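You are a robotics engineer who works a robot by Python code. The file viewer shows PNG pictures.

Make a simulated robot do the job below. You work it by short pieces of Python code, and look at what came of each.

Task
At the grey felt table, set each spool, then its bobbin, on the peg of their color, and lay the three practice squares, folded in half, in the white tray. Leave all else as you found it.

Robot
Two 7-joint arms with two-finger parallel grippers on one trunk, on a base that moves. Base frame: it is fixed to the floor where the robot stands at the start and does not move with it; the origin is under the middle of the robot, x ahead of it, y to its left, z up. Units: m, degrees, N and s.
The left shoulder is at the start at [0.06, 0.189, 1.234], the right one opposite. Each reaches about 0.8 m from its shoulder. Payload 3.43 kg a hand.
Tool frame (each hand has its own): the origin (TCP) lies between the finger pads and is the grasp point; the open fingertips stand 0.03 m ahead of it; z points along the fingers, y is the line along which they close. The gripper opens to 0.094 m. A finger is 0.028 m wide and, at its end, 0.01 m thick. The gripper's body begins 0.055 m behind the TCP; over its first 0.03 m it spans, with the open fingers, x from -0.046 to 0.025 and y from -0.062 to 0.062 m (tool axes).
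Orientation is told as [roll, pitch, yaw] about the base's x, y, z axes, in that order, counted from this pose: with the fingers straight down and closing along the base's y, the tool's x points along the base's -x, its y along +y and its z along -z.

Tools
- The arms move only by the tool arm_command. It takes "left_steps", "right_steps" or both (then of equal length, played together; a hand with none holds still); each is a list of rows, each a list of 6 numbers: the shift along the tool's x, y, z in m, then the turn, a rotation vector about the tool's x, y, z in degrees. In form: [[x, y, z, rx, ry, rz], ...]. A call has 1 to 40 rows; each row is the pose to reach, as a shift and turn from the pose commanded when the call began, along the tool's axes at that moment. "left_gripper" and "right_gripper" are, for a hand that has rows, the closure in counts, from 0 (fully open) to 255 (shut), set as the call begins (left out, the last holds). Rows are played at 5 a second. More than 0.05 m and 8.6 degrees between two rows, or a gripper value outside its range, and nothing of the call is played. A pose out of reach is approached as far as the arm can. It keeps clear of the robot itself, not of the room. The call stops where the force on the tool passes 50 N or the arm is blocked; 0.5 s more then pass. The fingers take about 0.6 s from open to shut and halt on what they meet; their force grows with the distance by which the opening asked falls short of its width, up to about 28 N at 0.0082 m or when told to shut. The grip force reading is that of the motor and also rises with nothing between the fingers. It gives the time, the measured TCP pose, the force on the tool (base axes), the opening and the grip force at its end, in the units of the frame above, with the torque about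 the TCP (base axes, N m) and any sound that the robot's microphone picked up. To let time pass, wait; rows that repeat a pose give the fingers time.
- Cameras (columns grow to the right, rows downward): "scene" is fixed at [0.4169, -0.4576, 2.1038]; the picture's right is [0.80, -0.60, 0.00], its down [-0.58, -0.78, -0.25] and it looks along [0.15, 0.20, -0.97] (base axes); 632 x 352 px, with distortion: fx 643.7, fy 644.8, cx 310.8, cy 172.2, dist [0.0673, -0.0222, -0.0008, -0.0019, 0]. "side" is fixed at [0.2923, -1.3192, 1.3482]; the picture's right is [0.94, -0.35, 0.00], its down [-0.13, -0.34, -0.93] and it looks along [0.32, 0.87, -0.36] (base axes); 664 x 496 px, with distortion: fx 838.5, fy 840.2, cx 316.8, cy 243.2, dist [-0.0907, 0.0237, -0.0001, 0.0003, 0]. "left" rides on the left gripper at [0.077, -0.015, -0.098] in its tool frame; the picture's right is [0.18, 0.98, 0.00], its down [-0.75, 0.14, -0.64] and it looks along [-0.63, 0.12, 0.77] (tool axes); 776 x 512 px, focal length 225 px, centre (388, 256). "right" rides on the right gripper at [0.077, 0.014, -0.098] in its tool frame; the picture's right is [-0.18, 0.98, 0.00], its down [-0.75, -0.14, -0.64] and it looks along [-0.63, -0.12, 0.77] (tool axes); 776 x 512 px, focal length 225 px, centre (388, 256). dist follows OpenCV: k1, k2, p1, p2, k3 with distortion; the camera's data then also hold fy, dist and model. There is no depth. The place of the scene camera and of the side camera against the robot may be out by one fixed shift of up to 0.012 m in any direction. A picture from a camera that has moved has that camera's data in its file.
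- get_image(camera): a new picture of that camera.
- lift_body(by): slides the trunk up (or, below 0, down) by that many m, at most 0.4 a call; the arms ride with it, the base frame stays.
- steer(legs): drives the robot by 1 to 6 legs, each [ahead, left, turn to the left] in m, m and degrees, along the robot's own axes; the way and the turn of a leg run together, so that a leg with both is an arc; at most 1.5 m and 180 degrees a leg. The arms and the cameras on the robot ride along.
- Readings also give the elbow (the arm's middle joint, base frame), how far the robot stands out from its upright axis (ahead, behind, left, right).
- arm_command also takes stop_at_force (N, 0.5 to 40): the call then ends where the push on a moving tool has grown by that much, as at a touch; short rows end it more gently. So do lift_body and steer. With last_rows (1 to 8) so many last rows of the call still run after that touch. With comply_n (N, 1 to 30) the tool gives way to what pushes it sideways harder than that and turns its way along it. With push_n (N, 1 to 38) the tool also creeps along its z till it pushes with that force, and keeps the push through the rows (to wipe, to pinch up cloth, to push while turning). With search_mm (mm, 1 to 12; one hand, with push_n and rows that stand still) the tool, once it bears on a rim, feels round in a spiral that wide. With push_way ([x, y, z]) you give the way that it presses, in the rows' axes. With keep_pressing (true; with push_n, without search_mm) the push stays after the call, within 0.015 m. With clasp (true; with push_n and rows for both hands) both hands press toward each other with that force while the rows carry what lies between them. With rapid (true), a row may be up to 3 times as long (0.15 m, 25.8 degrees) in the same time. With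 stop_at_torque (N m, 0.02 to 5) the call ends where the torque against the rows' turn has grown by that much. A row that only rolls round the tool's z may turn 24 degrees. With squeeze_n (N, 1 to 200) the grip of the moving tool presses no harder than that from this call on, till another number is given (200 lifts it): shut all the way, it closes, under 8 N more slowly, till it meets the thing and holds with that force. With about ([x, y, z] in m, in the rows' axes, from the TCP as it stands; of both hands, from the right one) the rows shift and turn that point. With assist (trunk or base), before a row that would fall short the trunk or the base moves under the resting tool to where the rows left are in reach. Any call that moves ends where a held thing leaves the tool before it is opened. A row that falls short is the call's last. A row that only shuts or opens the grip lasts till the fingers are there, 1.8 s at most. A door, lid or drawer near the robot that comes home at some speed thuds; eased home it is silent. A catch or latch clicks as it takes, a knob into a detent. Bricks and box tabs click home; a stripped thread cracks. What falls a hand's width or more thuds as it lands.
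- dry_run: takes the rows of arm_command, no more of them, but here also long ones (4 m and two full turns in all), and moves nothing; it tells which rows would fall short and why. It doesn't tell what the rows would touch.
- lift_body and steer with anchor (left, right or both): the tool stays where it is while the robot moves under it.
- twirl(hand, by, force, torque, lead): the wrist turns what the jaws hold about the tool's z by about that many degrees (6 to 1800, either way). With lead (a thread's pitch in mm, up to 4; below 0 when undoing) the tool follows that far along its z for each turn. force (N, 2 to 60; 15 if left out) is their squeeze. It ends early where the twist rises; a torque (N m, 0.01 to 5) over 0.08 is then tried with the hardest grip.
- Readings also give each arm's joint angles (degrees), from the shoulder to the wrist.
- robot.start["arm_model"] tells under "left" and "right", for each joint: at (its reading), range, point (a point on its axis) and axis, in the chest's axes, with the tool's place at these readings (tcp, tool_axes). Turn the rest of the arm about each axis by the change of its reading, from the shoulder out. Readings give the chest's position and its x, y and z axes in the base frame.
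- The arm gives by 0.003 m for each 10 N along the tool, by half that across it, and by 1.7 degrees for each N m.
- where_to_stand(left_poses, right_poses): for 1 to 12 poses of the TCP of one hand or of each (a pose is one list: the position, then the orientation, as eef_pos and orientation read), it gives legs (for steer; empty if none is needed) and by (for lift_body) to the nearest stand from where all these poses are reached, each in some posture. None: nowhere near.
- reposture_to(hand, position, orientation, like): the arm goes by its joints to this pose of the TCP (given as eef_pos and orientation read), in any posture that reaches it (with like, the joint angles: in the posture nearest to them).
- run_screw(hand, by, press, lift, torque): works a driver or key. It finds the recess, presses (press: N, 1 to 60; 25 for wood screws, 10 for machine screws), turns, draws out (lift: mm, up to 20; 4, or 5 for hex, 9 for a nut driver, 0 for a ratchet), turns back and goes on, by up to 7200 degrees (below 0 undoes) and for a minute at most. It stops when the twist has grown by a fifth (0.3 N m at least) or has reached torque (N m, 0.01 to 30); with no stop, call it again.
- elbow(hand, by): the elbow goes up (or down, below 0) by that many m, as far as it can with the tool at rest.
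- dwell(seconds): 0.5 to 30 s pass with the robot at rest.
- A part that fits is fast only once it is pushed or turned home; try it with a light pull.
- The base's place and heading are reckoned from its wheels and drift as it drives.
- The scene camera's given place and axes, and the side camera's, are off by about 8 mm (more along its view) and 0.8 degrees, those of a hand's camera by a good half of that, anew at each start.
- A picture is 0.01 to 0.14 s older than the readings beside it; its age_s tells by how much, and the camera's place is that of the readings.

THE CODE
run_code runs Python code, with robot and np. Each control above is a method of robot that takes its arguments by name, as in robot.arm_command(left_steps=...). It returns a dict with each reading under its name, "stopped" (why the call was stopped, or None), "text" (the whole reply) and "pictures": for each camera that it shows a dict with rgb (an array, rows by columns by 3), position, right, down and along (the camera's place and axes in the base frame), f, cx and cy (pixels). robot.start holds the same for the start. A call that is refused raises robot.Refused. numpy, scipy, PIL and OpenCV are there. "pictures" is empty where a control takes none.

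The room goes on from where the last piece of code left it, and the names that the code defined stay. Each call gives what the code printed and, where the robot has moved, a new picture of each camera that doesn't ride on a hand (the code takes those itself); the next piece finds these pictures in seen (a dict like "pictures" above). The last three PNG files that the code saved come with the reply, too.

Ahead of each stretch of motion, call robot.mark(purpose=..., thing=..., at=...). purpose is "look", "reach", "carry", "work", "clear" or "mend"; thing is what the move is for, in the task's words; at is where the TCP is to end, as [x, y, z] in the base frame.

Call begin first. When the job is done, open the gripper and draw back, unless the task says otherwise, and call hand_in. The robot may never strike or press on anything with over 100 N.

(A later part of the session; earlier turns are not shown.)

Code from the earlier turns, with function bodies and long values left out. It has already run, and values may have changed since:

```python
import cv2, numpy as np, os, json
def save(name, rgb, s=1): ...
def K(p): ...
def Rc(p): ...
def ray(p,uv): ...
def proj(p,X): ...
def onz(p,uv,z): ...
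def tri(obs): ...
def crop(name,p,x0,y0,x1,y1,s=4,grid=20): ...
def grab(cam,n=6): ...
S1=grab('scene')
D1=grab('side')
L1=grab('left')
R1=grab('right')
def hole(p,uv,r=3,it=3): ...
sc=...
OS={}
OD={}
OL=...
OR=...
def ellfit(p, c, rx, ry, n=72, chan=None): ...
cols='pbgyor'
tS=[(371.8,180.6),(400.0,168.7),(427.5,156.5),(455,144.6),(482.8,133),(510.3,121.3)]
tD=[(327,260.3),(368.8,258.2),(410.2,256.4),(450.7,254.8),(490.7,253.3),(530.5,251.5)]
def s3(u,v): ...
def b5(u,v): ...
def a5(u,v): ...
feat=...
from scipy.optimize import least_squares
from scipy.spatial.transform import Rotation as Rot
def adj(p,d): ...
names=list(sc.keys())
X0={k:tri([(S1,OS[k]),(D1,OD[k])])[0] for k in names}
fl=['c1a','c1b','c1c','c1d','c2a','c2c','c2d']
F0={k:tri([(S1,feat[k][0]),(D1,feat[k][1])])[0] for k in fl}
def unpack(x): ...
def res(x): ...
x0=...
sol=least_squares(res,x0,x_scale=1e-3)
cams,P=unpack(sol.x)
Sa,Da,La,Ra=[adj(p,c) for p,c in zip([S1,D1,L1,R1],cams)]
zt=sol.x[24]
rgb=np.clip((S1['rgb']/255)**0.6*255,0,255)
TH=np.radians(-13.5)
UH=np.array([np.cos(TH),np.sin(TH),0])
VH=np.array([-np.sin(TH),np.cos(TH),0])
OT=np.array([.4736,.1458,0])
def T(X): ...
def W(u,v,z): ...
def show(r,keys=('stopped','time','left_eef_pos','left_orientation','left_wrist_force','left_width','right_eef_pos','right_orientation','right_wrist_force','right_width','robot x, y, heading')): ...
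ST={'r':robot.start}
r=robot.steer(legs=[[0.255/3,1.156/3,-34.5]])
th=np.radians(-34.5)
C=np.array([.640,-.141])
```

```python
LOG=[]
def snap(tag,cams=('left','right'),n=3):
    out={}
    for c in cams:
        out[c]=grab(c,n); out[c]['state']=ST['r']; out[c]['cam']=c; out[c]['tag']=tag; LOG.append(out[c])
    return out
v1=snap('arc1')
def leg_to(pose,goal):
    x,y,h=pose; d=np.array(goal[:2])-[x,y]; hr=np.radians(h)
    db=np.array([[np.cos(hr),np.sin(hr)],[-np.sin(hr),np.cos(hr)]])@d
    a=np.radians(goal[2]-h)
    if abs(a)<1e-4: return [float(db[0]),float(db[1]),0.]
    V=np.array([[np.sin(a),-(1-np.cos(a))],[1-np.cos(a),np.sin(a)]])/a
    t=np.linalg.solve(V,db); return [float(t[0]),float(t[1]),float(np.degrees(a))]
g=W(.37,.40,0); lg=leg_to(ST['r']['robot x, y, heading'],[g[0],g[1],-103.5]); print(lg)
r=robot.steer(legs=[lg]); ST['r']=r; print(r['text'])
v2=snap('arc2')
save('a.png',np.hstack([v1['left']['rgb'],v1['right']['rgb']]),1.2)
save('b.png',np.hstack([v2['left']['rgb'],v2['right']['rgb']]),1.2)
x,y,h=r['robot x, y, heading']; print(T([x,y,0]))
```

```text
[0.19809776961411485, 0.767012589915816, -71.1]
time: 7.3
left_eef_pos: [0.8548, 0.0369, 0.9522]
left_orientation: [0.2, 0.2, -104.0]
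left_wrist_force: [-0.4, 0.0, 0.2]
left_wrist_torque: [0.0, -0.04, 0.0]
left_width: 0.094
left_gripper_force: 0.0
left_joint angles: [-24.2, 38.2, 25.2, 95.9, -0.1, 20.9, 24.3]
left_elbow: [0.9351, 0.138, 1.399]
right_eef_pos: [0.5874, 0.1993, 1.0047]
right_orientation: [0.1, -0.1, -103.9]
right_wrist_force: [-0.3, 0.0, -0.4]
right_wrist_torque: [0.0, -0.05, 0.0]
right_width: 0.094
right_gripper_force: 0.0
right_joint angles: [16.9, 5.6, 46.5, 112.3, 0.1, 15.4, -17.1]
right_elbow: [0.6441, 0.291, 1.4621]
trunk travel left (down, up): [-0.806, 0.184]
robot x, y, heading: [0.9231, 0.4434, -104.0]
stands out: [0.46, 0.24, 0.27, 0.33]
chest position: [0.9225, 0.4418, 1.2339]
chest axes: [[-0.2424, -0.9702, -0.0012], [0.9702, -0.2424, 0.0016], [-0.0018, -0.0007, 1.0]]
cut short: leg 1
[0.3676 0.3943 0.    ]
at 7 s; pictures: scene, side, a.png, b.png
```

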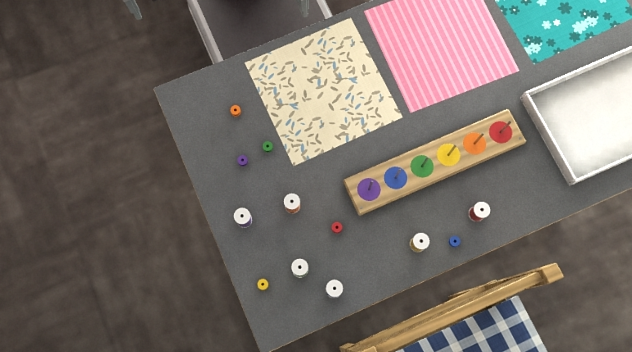

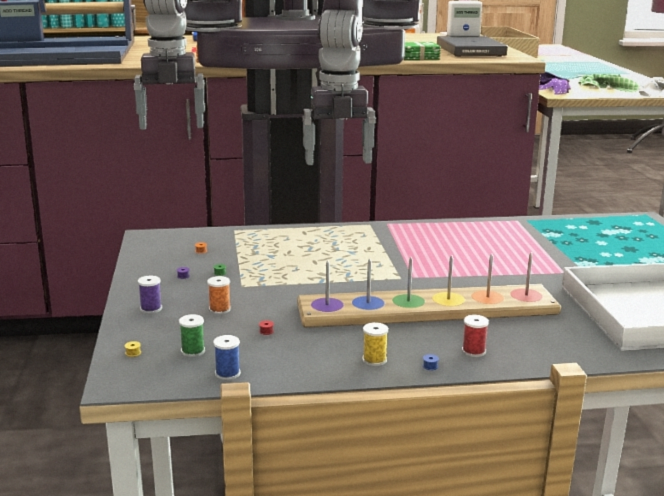

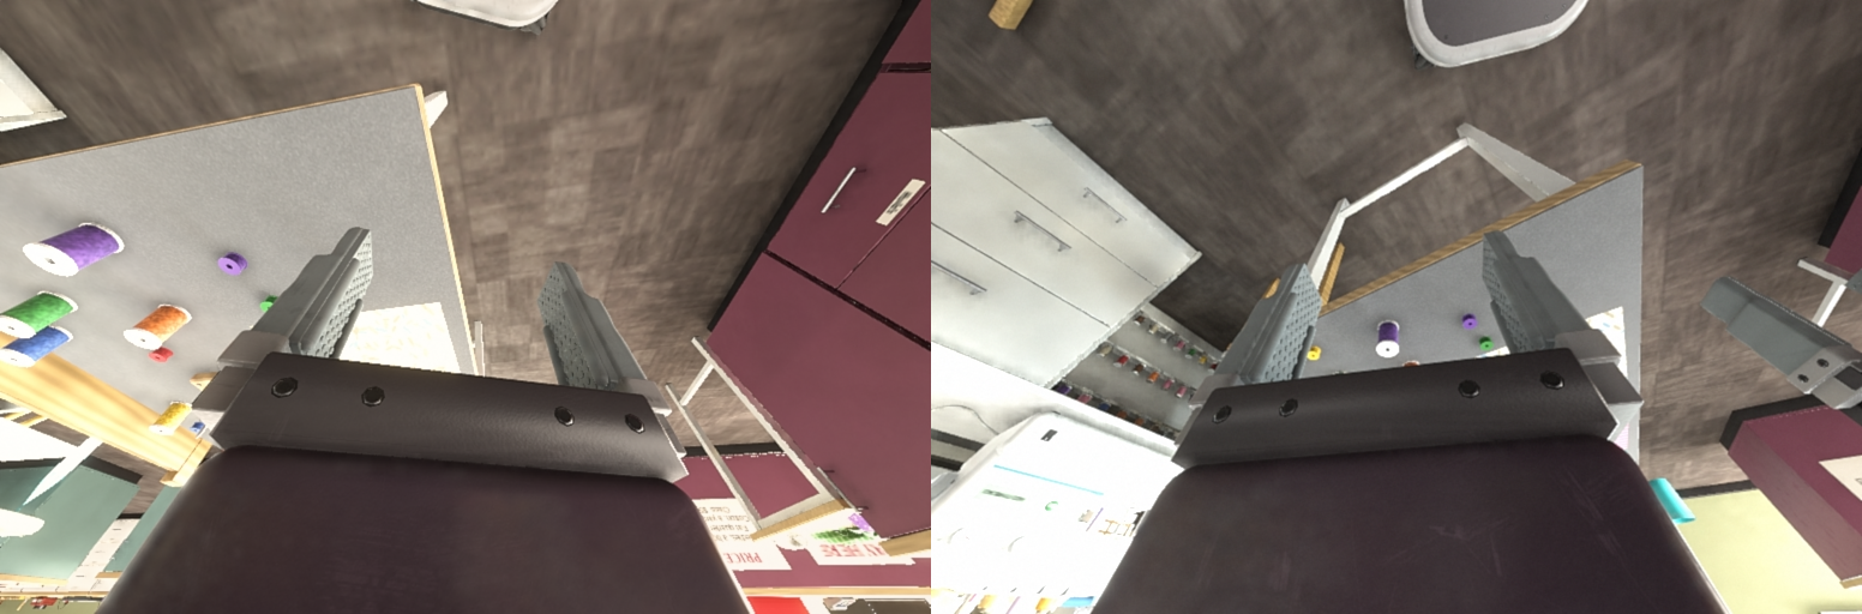

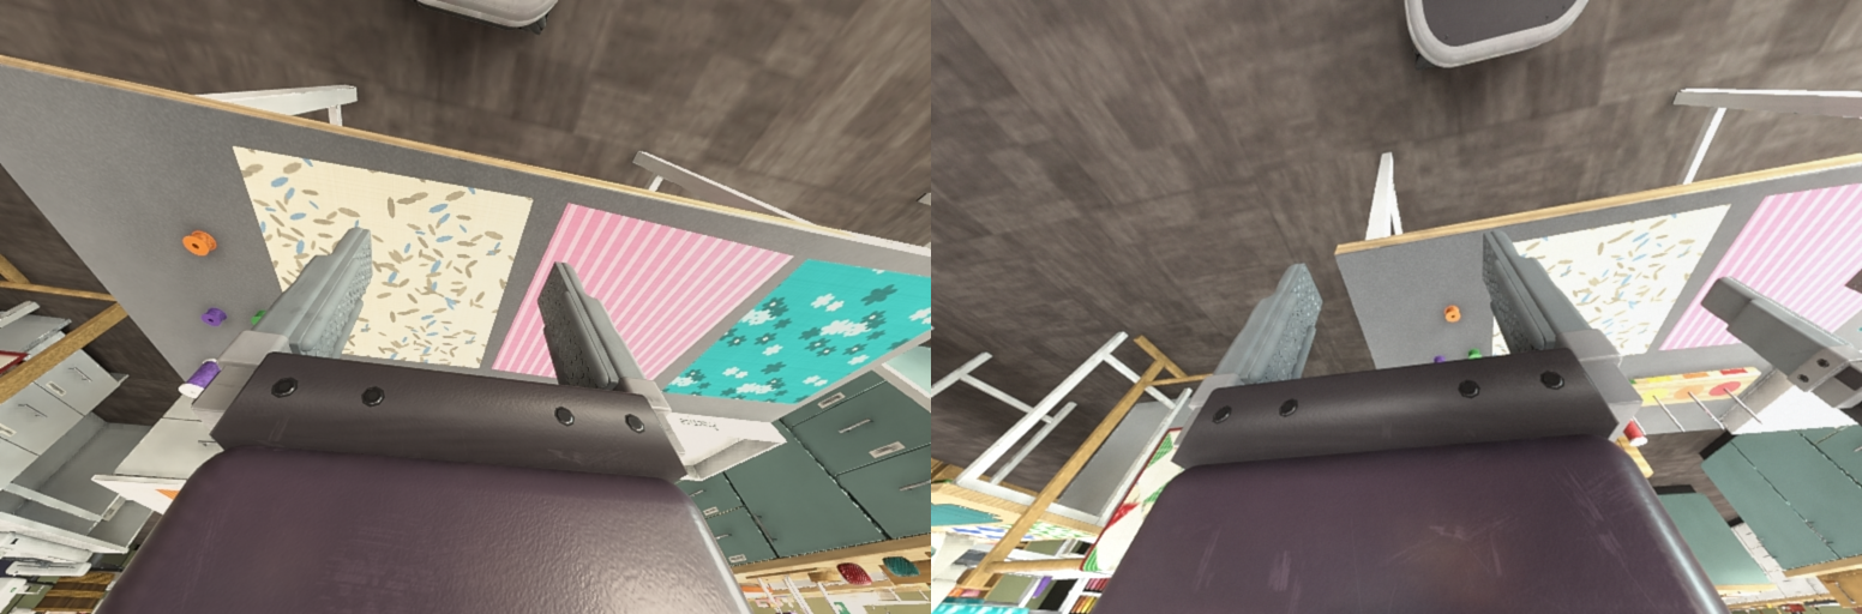

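```python
D2=grab('side',3); S2=grab('scene',3)
crop('a.png',np.clip((D2['rgb']/255)**0.55*255,0,255),120,0,440,240,5)
def onv(p,uv,v):
    d=np.atleast_2d(ray(p,uv)); o=np.array(p['position']); t=(v-(o-OT)@VH)/(d@VH); return T(o+d*t[:,None])
for v in (0.28,0.35,0.45,0.5): print(v,onv(Da,[(205,66),(400,66),(300,68),(245,116),(245,220),(343,220)],v).round(3).tolist())
# column foot seen at arc1
x,y,h=0.1909,0.3506,np.radians(-32.4)
for z in (.17,.25):
    Q=onz(Sa,[(48,170),(46,205)],z)[:,:2]-[x,y]; print(Q@np.array([[np.cos(h),-np.sin(h)],[np.sin(h),np.cos(h)]]))
# arm model
AM=robot.start['arm_model']
def fk(hand,q,full=False):
    m=AM[hand]; R=np.eye(3); t=np.zeros(3); pts=[]
    for i in range(7):
        a=np.array(m['axis'][i]); a/=np.linalg.norm(a); p=np.array(m['point'][i])
        pts.append(R@p+t)
        Ri=Rot.from_rotvec(a*np.radians(q[i]-m['at'][i])).as_matrix()
        t=R@(p-Ri@p)+t; R=R@Ri
    X=R@np.array(m['tcp'])+t; A=R@np.array(m['tool_axes']).T
    return (X,A,np.array(pts)) if full else (X,A)
RD=np.diag([-1.,1,-1])
def ori2R(o): return Rot.from_euler('xyz',o,degrees=True).as_matrix()@RD
def R2ori(R): return Rot.from_matrix(R@RD).as_euler('xyz',degrees=True)
def ik(hand,Xc,Rcst,q0=None):
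    m=AM[hand]; lo,hi=np.array(m['range']).T
    q0=np.clip(np.array(m['at'] if q0 is None else q0,float),lo+.1,hi-.1)
    def f(q):
        X,A=fk(hand,q); return np.r_[(X-Xc)*1000,np.degrees(Rot.from_matrix(A@Rcst.T).as_rotvec())*3,(q-q0)*.003]
    s=least_squares(f,q0,bounds=(lo,hi)); return s.x,np.linalg.norm(s.fun[:6])
for hand in ('left',):
  for zc in (1.234,1.19,1.15):
    for tilt in (0,10,15):
      out=[]
      for zt_ in (.83,.93):
        best=0
        for d in np.arange(.45,.68,.01):
            q,e=ik(hand,np.array([.058+d,.19,zt_-zc]),ori2R([0,-tilt,0]))
            if e<.7: best=d
        out.append(round(best,2))
      print(zc,tilt,out)
```

```text
0.28 [[0.151, 0.28, 1.051], [0.562, 0.28, 1.045], [0.349, 0.28, 1.043], [0.232, 0.28, 0.944], [0.226, 0.28, 0.711], [0.445, 0.28, 0.703]]
0.35 [[0.151, 0.35, 1.039], [0.577, 0.35, 1.033], [0.356, 0.35, 1.032], [0.234, 0.35, 0.928], [0.228, 0.35, 0.685], [0.456, 0.35, 0.677]]
0.45 [[0.149, 0.45, 1.023], [0.6, 0.45, 1.016], [0.366, 0.45, 1.015], [0.237, 0.45, 0.906], [0.231, 0.45, 0.65], [0.472, 0.45, 0.641]]
0.5 [[0.149, 0.5, 1.015], [0.611, 0.5, 1.008], [0.371, 0.5, 1.006], [0.239, 0.5, 0.894], [0.233, 0.5, 0.632], [0.48, 0.5, 0.623]]
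[[-0.1216 -0.0005]
 [-0.1257 -0.1091]]
[[-0.09   -0.0239]
 [-0.094  -0.1279]]
1.234 0 [np.float64(0.55), np.float64(0.56)]
1.234 10 [np.float64(0.59), np.float64(0.61)]
1.234 15 [np.float64(0.61), np.float64(0.63)]
1.19 0 [np.float64(0.56), np.float64(0.55)]
1.19 10 [np.float64(0.6), np.float64(0.61)]
1.19 15 [np.float64(0.62), np.float64(0.64)]
1.15 0 [np.float64(0.56), np.float64(0.54)]
1.15 10 [np.float64(0.61), np.float64(0.61)]
1.15 15 [np.float64(0.63), np.float64(0.63)]
at 7 s; pictures: a.png
```

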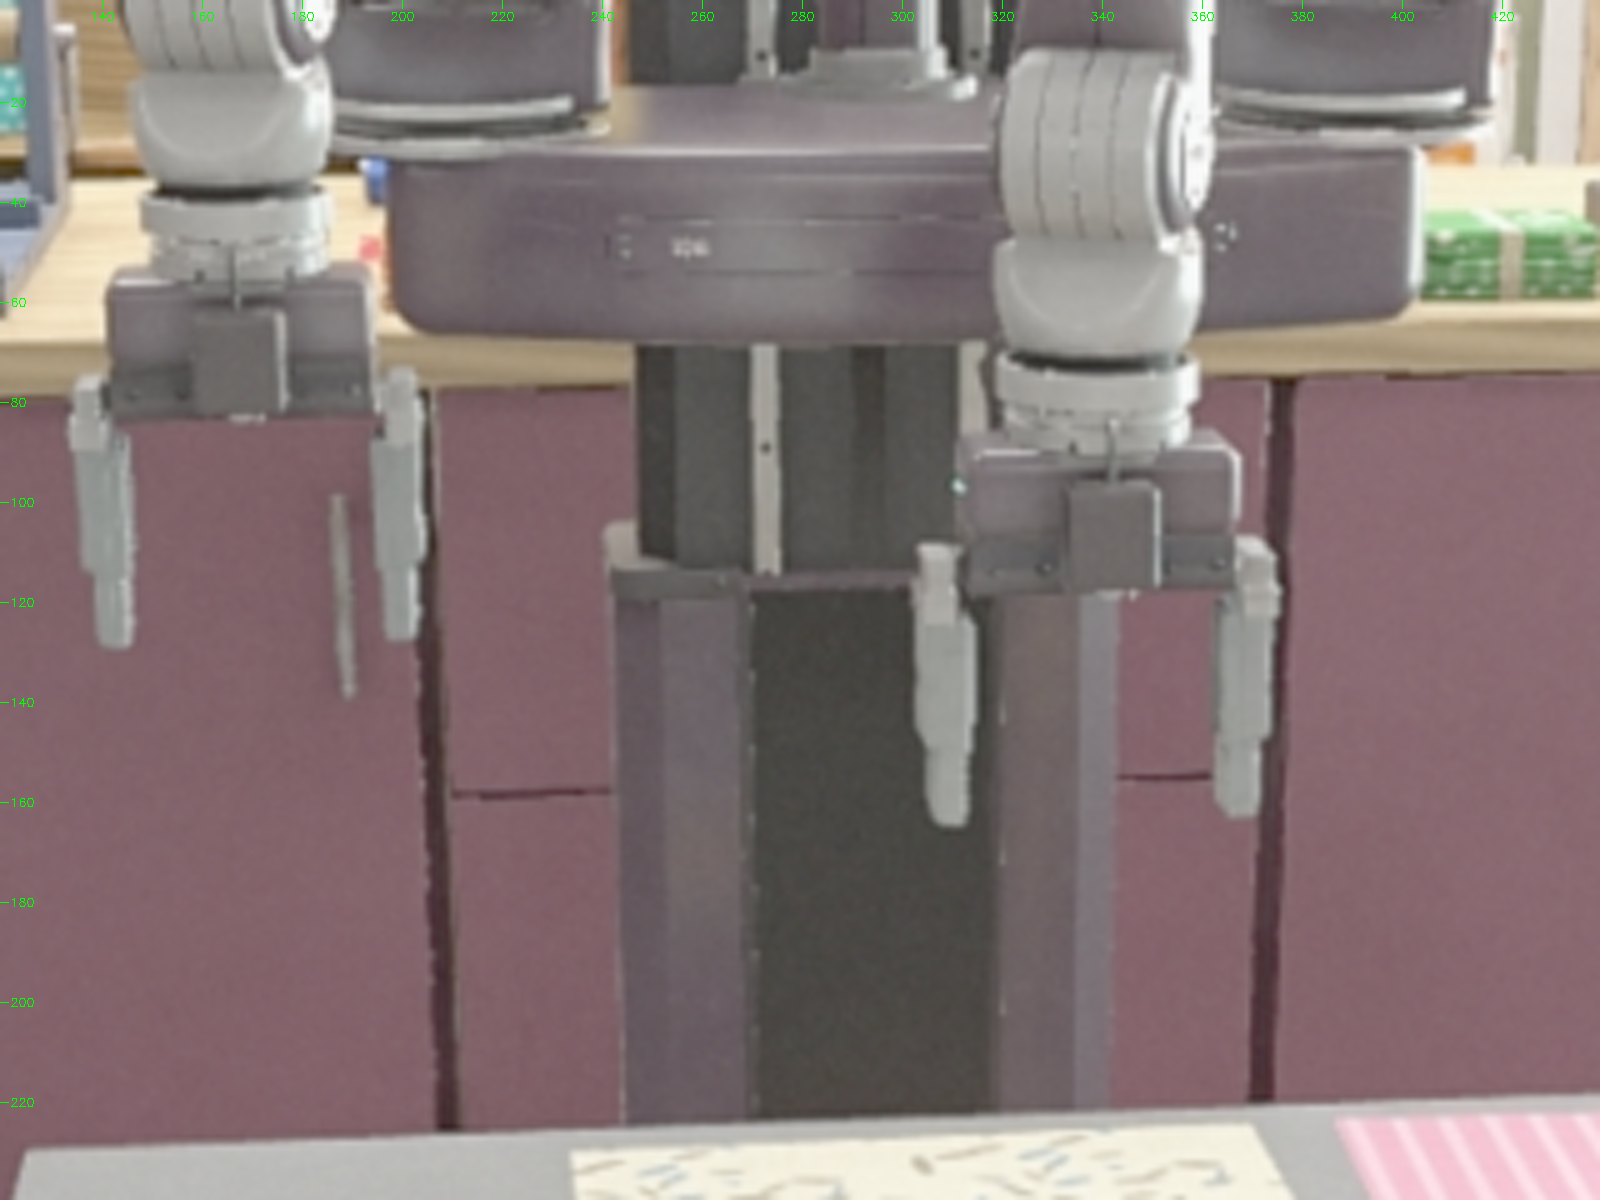

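```python
# check the odometry against the hand camera first
def pnp(p,pts,uv,prior=(.02,1.5),sg=.4):
    pts=np.array(pts,float); uv=np.array(uv,float)
    f=lambda d: np.r_[((proj(adj(p,d),pts)-uv)/sg).ravel(),d[:3]/prior[0],np.degrees(d[3:])/prior[1]]
    s=least_squares(f,np.zeros(6),x_scale=1e-3); return adj(p,s.x),s.x,(proj(adj(p,s.x),pts)-uv).round(1)
q,d,e=pnp(v2['left'],[P['c1a'],P['c1b'],P['c1c'],P['Bo'],P['Bp'],P['c2a'],P['c2d']],np.array([(233,146),(532,198),(482,367),(198,243),(211,317),(570,203),(492,369)])/1.2-.08,sg=1)
print(d[:3],np.degrees(d[3:]),e.tolist())
x,y,h=ST['r']['robot x, y, heading']
g=W(.50,.02,0)-d[:3]; lg=leg_to([x,y,h],[g[0],g[1],-103.5]); print(lg)
if np.linalg.norm(d[:2])<.03:
    robot.mark(purpose='reach',thing='red spool (drive in to the table)',at=W(.53,-.39,.952).round(3).tolist())
    r=robot.steer(legs=[lg]); ST['r']=r; print(r['text'])
    v3=snap('in')
    save('a.png',v3['left']['rgb'],2); save('b.png',v3['right']['rgb'],2)
    x,y,h=r['robot x, y, heading']; print(T([x,y,0]))
```

```text
[-0.0029 -0.0046  0.0003] [-0.6799  1.3594  0.0042] [[0.2, -1.7], [1.6, 0.4], [-1.8, 0.6], [-0.6, 1.0], [1.7, 1.0], [-1.5, -0.3], [0.0, -0.3]]
[0.3685733327426912, 0.13572166663986932, 0.5]
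time: 10.4
left_eef_pos: [0.9049, -0.3637, 0.9521]
left_orientation: [0.1, 0.2, -103.2]
left_wrist_force: [-0.1, 0.0, 0.5]
left_wrist_torque: [0.01, -0.01, -0.01]
left_width: 0.094
left_gripper_force: 0.0
left_joint angles: [-24.2, 38.2, 25.2, 95.9, -0.1, 20.9, 24.3]
left_elbow: [0.9831, -0.2622, 1.3992]
right_eef_pos: [0.6354, -0.2054, 1.005]
right_orientation: [0.0, 0.0, -103.0]
right_wrist_force: [0.4, 0.2, 0.2]
right_wrist_torque: [-0.02, 0.05, 0.0]
right_width: 0.094
right_gripper_force: 0.0
right_joint angles: [16.9, 5.6, 46.5, 112.4, 0.1, 15.4, -17.1]
right_elbow: [0.69, -0.112, 1.4619]
trunk travel left (down, up): [-0.806, 0.184]
robot x, y, heading: [0.9684, 0.0386, -103.1]
stands out: [0.46, 0.24, 0.28, 0.33]
chest position: [0.9669, 0.0417, 1.2338]
chest axes: [[-0.2284, -0.9736, -0.0014], [0.9736, -0.2284, 0.0007], [-0.001, -0.0012, 1.0]]
[0.5062 0.0113 0.    ]
at 10 s; pictures: scene, side, a.png, b.png
```

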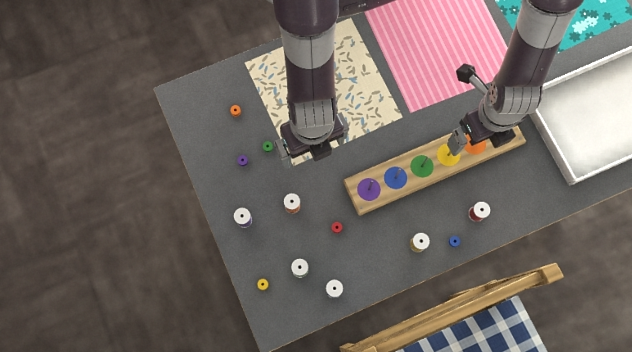

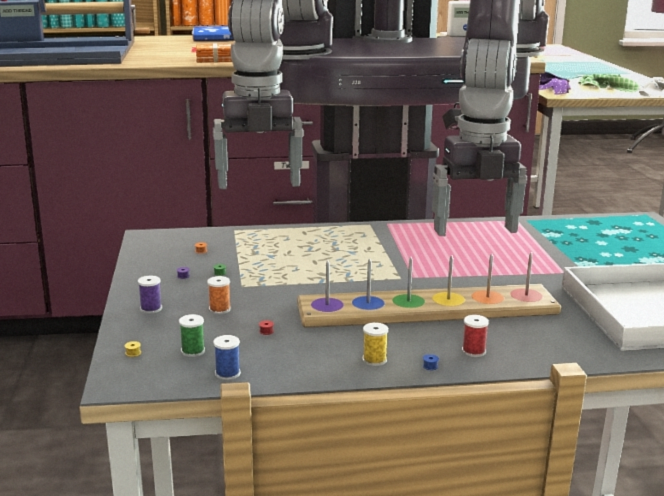

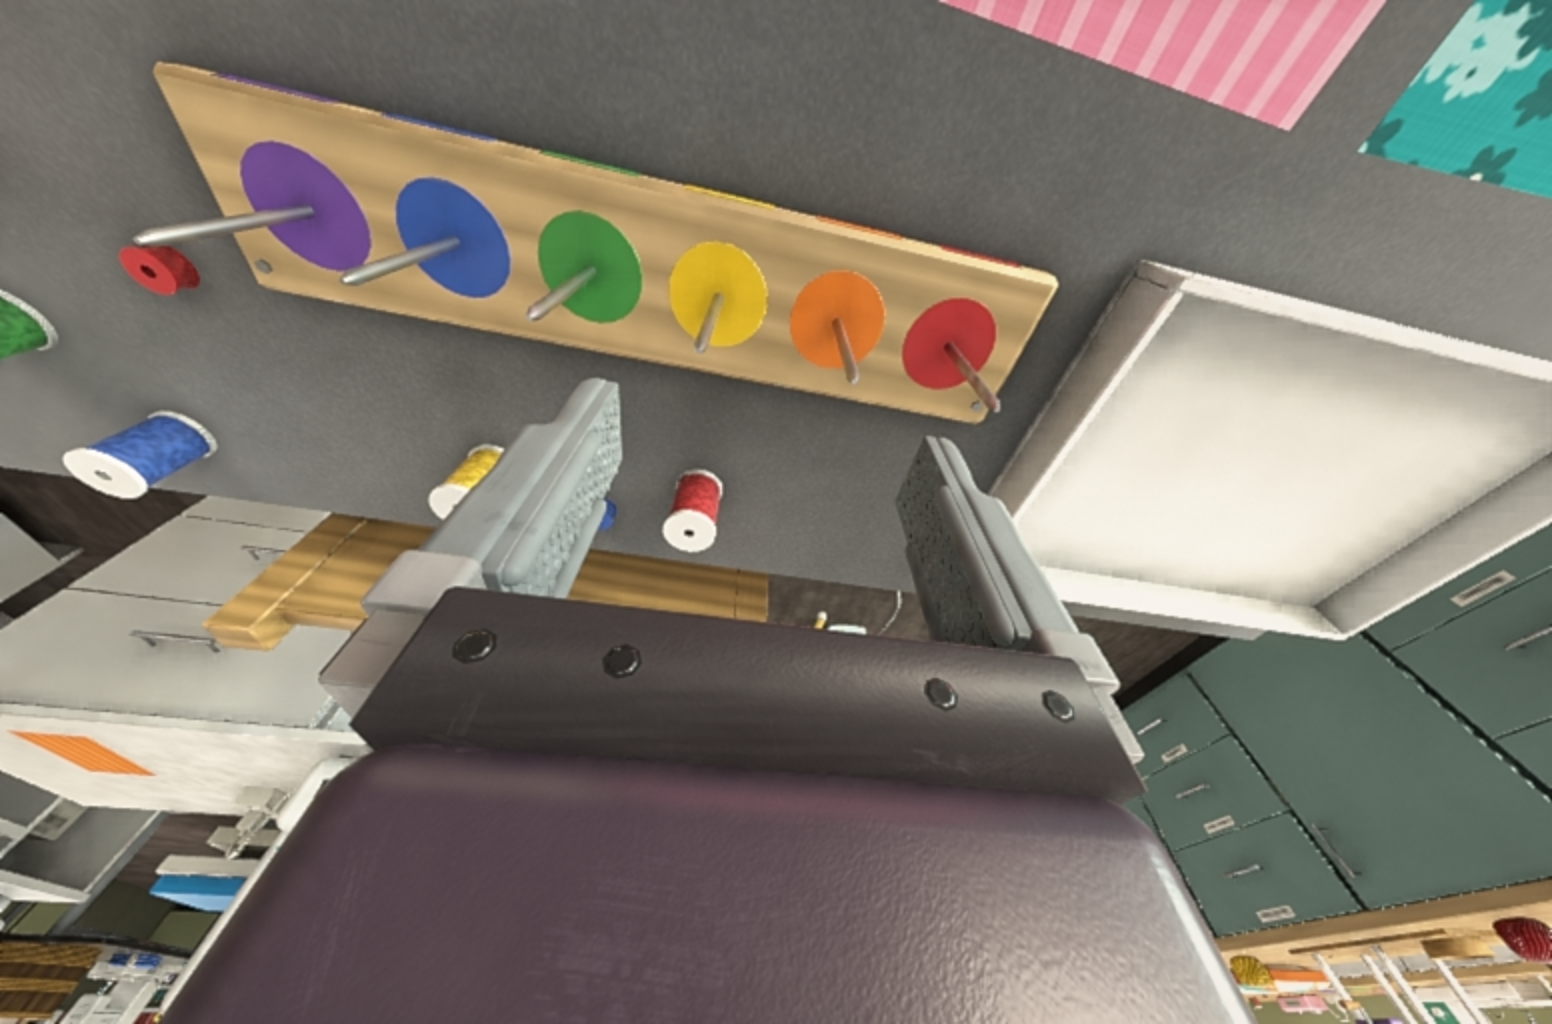

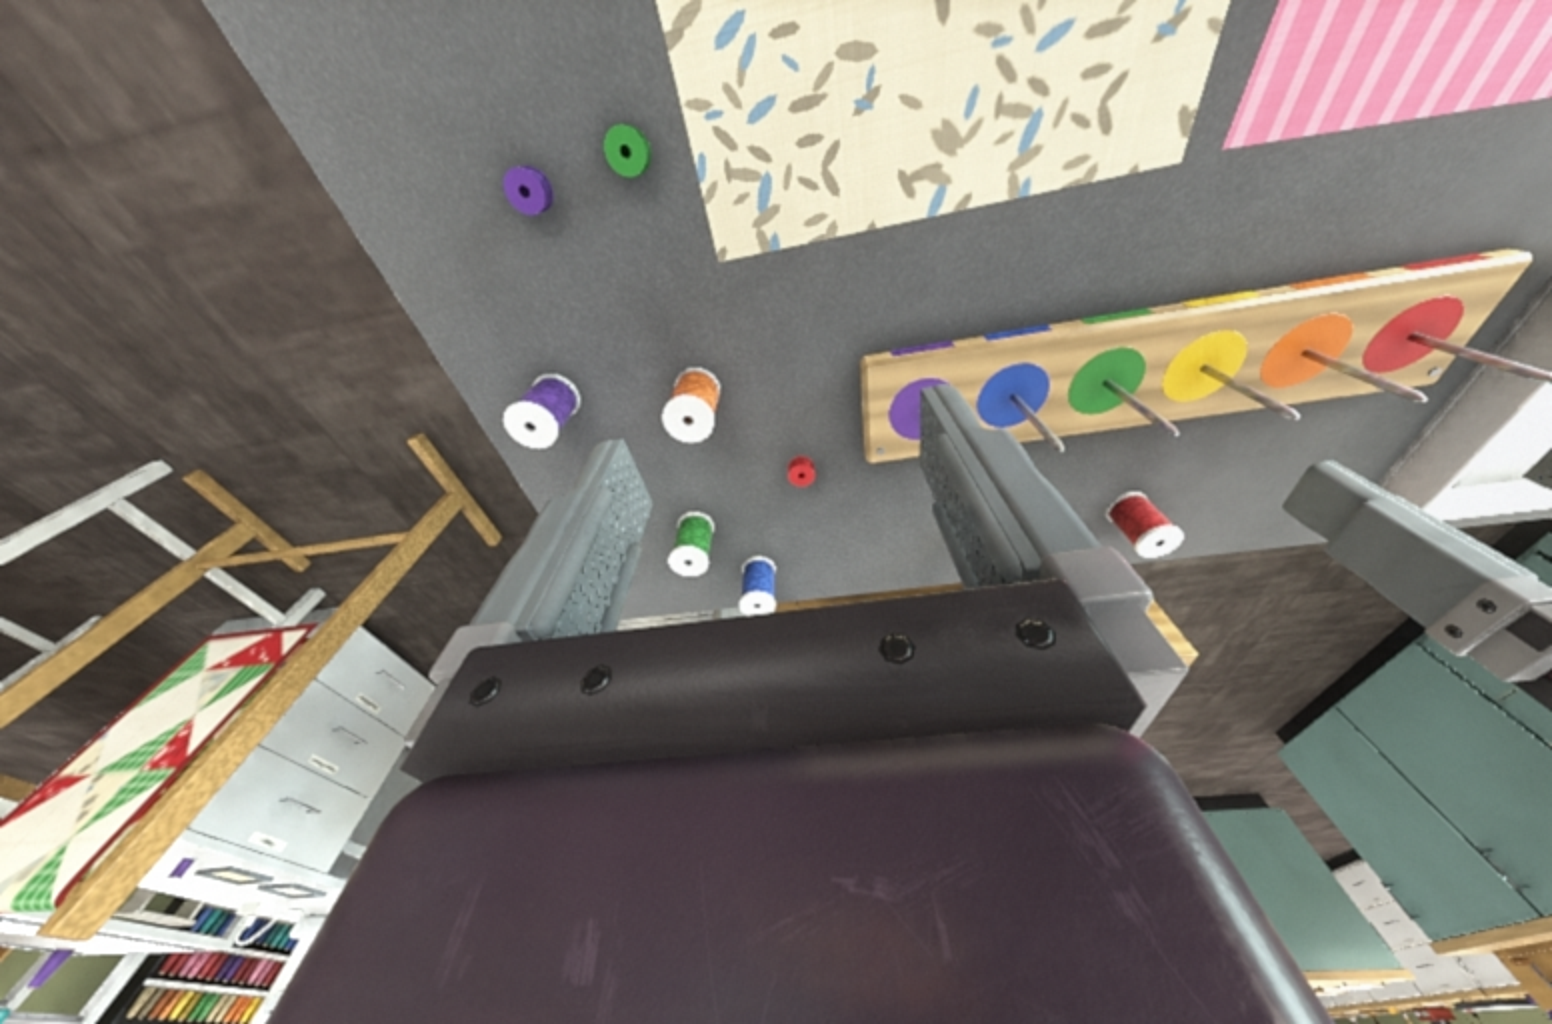

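```python
from scipy.ndimage import map_coordinates
def samp(img,Q): return np.stack([map_coordinates(img[...,i],[Q[...,1],Q[...,0]],order=1,mode='nearest') for i in range(3)],-1)
def circle(p,c,r,n=96,w=2.5,fixr=False,it=3,minc=18,arc=None,ret=False,incol=None):
    """horizontal circle near c: returns refined centre (same z), radius, fraction of good edge points"""
    img=p['rgb'].astype(float); c=np.array(c,float); r0=r
    for k in range(it):
        a=np.linspace(0,2*np.pi,n,endpoint=False) if arc is None else np.linspace(arc[0],arc[1],n)
        dirs=np.c_[np.cos(a),np.sin(a),0*a]
        U=proj(p,c+r*dirs); Tn=proj(p,c+r*np.c_[np.cos(a+.01),np.sin(a+.01),0*a])-U
        N=np.c_[Tn[:,1],-Tn[:,0]]; N/=np.linalg.norm(N,axis=1)[:,None]
        N*=np.sign(((U-proj(p,c))*N).sum(1))[:,None]
        ww=w if k<it-1 else min(w,2.0)
        ts=np.arange(-ww,ww+.01,.1); Q=U[:,None]+ts[None,:,None]*N[:,None]
        v=samp(img,Q); vi=v[:,:4].mean(1); vo=v[:,-4:].mean(1); ax=vo-vi; con=np.linalg.norm(ax,axis=1)
        s=np.clip(((v-vi[:,None])*ax[:,None]).sum(2)/(con**2+1e-6)[:,None],0,1)
        t=ts[0]+(1-s).sum(1)*.1-.05; E=U+t[:,None]*N
        ok=(con>minc)&(U[:,0]>3)&(U[:,0]<img.shape[1]-4)&(U[:,1]>3)&(U[:,1]<img.shape[0]-4)
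        if ok.sum()<10: return None
        ic=np.median(vi[ok],0) if incol is None else np.array(incol,float)
        ok&=np.linalg.norm(vi/vi.sum(1)[:,None].clip(1)-ic/ic.sum(),axis=1)<.075
        if ok.sum()<10: return None
        X=onz(p,E[ok],c[2])[:,:2]
        px=r/np.linalg.norm(U-proj(p,c),axis=1).mean()
        f=lambda x: (np.linalg.norm(X-x[:2],axis=1)-(r0 if fixr else x[2]))/px
        so=least_squares(f,[c[0],c[1],r],loss='cauchy',f_scale=.25,x_scale=1e-3)
        c[:2]=so.x[:2]; r=r0 if fixr else so.x[2]; good=np.abs(f(so.x))<.45
    return (c,r,good.sum()/n,E[ok][good]) if ret else (c,r,good.sum()/n)
h2=lambda L: (np.array(L,float)+.5)/2-.5
qL,dL,e=pnp(v3['left'],[P[k] for k in ('Dp','Db','Dg','Dy','Do','Dr','Sr','Sb','Br','c2c')],h2([(310,211),(455,241),(592,270),(718,296),(838,321),(950,344),(689,533),(102,474),(149,270),(1290,130)]),sg=.7); print(dL[:3],np.degrees(dL[3:]),e.tolist())
qR,dR,e=pnp(v3['right'],[P[k] for k in ('Db','Dg','Dy','Do','Dr','Sr','Sb','Br','Sg','So','Sp','Bp','Bg','c1d','c1c')],h2([(1013,396),(1106,382),(1204,368),(1305,353),(1411,338),(1160,542),(757,605),(801,475),(688,562),(688,420),(530,426),(524,190),(625,150),(719,263),(1182,161)]),sg=.7); print(dR[:3],np.degrees(dR[3:]),e.tolist())
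for q in (qL,qR):
    for k in P:
        if k[0] in 'DSB':
            u=proj(q,P[k])
            if 5<u[0]<770 and 5<u[1]<320:
                o=circle(q,P[k],{'D':.024,'S':.016,'B':.0102}[k[0]])
                if o: print(q['cam'],k,((o[0]-P[k])*1000).round(1),round(o[1]*1000,2),round(o[2],2))
crop('a.png',v3['left'],50,60,330,180,7)
crop('b.png',v3['right'],240,50,420,240,8)
```

```text
[-0.0059  0.0002  0.0008] [-0.3515  0.5968  0.4089] [[-0.1, -1.0], [0.4, -0.3], [-0.1, -0.2], [0.4, 0.4], [-0.2, 0.7], [-0.4, 1.1], [0.3, 0.2], [0.2, 0.2], [-0.1, 0.2], [-0.3, -0.9]]
[-0.0085  0.0036  0.0014] [ 0.2096 -0.1423  0.5651] [[-0.3, 0.2], [-0.1, 0.2], [-0.4, -0.0], [-0.1, -0.1], [0.0, -0.5], [-0.0, 0.6], [0.0, 0.0], [0.2, 0.3], [0.2, -0.0], [0.0, 0.0], [-0.0, -0.1], [-0.0, 0.4], [-0.0, 0.2], [0.1, -1.2], [0.4, 0.2]]
left Sb [-0.7 -0.9  0. ] 16.18 0.8
left Sy [ 2.7 -0.8  0. ] 18.85 0.51
left Sr [0.3 1.6 0. ] 17.06 0.7
left Br [-0.7 -0.3  0. ] 10.4 0.96
left Bb [-1.3  2.1  0. ] 11.87 0.3
left Dp [-1.3 -0.5  0. ] 23.64 0.93
left Db [-1.  -0.5  0. ] 23.54 0.96
left Dg [-0.9 -0.4  0. ] 23.52 0.96
left Dy [-0.5 -0.2  0. ] 23.67 0.94
left Do [-0.7 -0.1  0. ] 23.52 0.95
left Dr [-0.8  0.1  0. ] 23.41 0.95
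right Sp [0.6 0.1 0. ] 16.92 0.7
right So [0.3 0.5 0. ] 16.78 0.98
right Sg [0.6 0.9 0. ] 17.49 0.7
right Sb [1.5 2.5 0. ] 16.75 0.79
right Sy [29.7  6.2  0. ] 47.85 0.23
right Sr [-0.8  1.2  0. ] 17.42 0.66
right Bg [-0.1 -0.2  0. ] 10.44 0.99
right Bp [ 0.1 -0.2  0. ] 10.42 0.94
right Br [0.  0.4 0. ] 10.56 1.0
right By [0.9 0.1 0. ] 8.6 0.25
right Bb [-3.9 -3.   0. ] 12.08 0.31
right Dp [-0.3  0.1  0. ] 23.39 0.59
right Db [-0.1  0.2  0. ] 23.3 0.95
right Dg [-0.2  0.2  0. ] 23.37 0.97
right Dy [-0.   0.5  0. ] 23.63 1.0
right Do [-0.3  0.3  0. ] 23.52 0.96
right Dr [-0.4  0.8  0. ] 23.4 0.94
at 10 s; pictures: a.png, b.png
```

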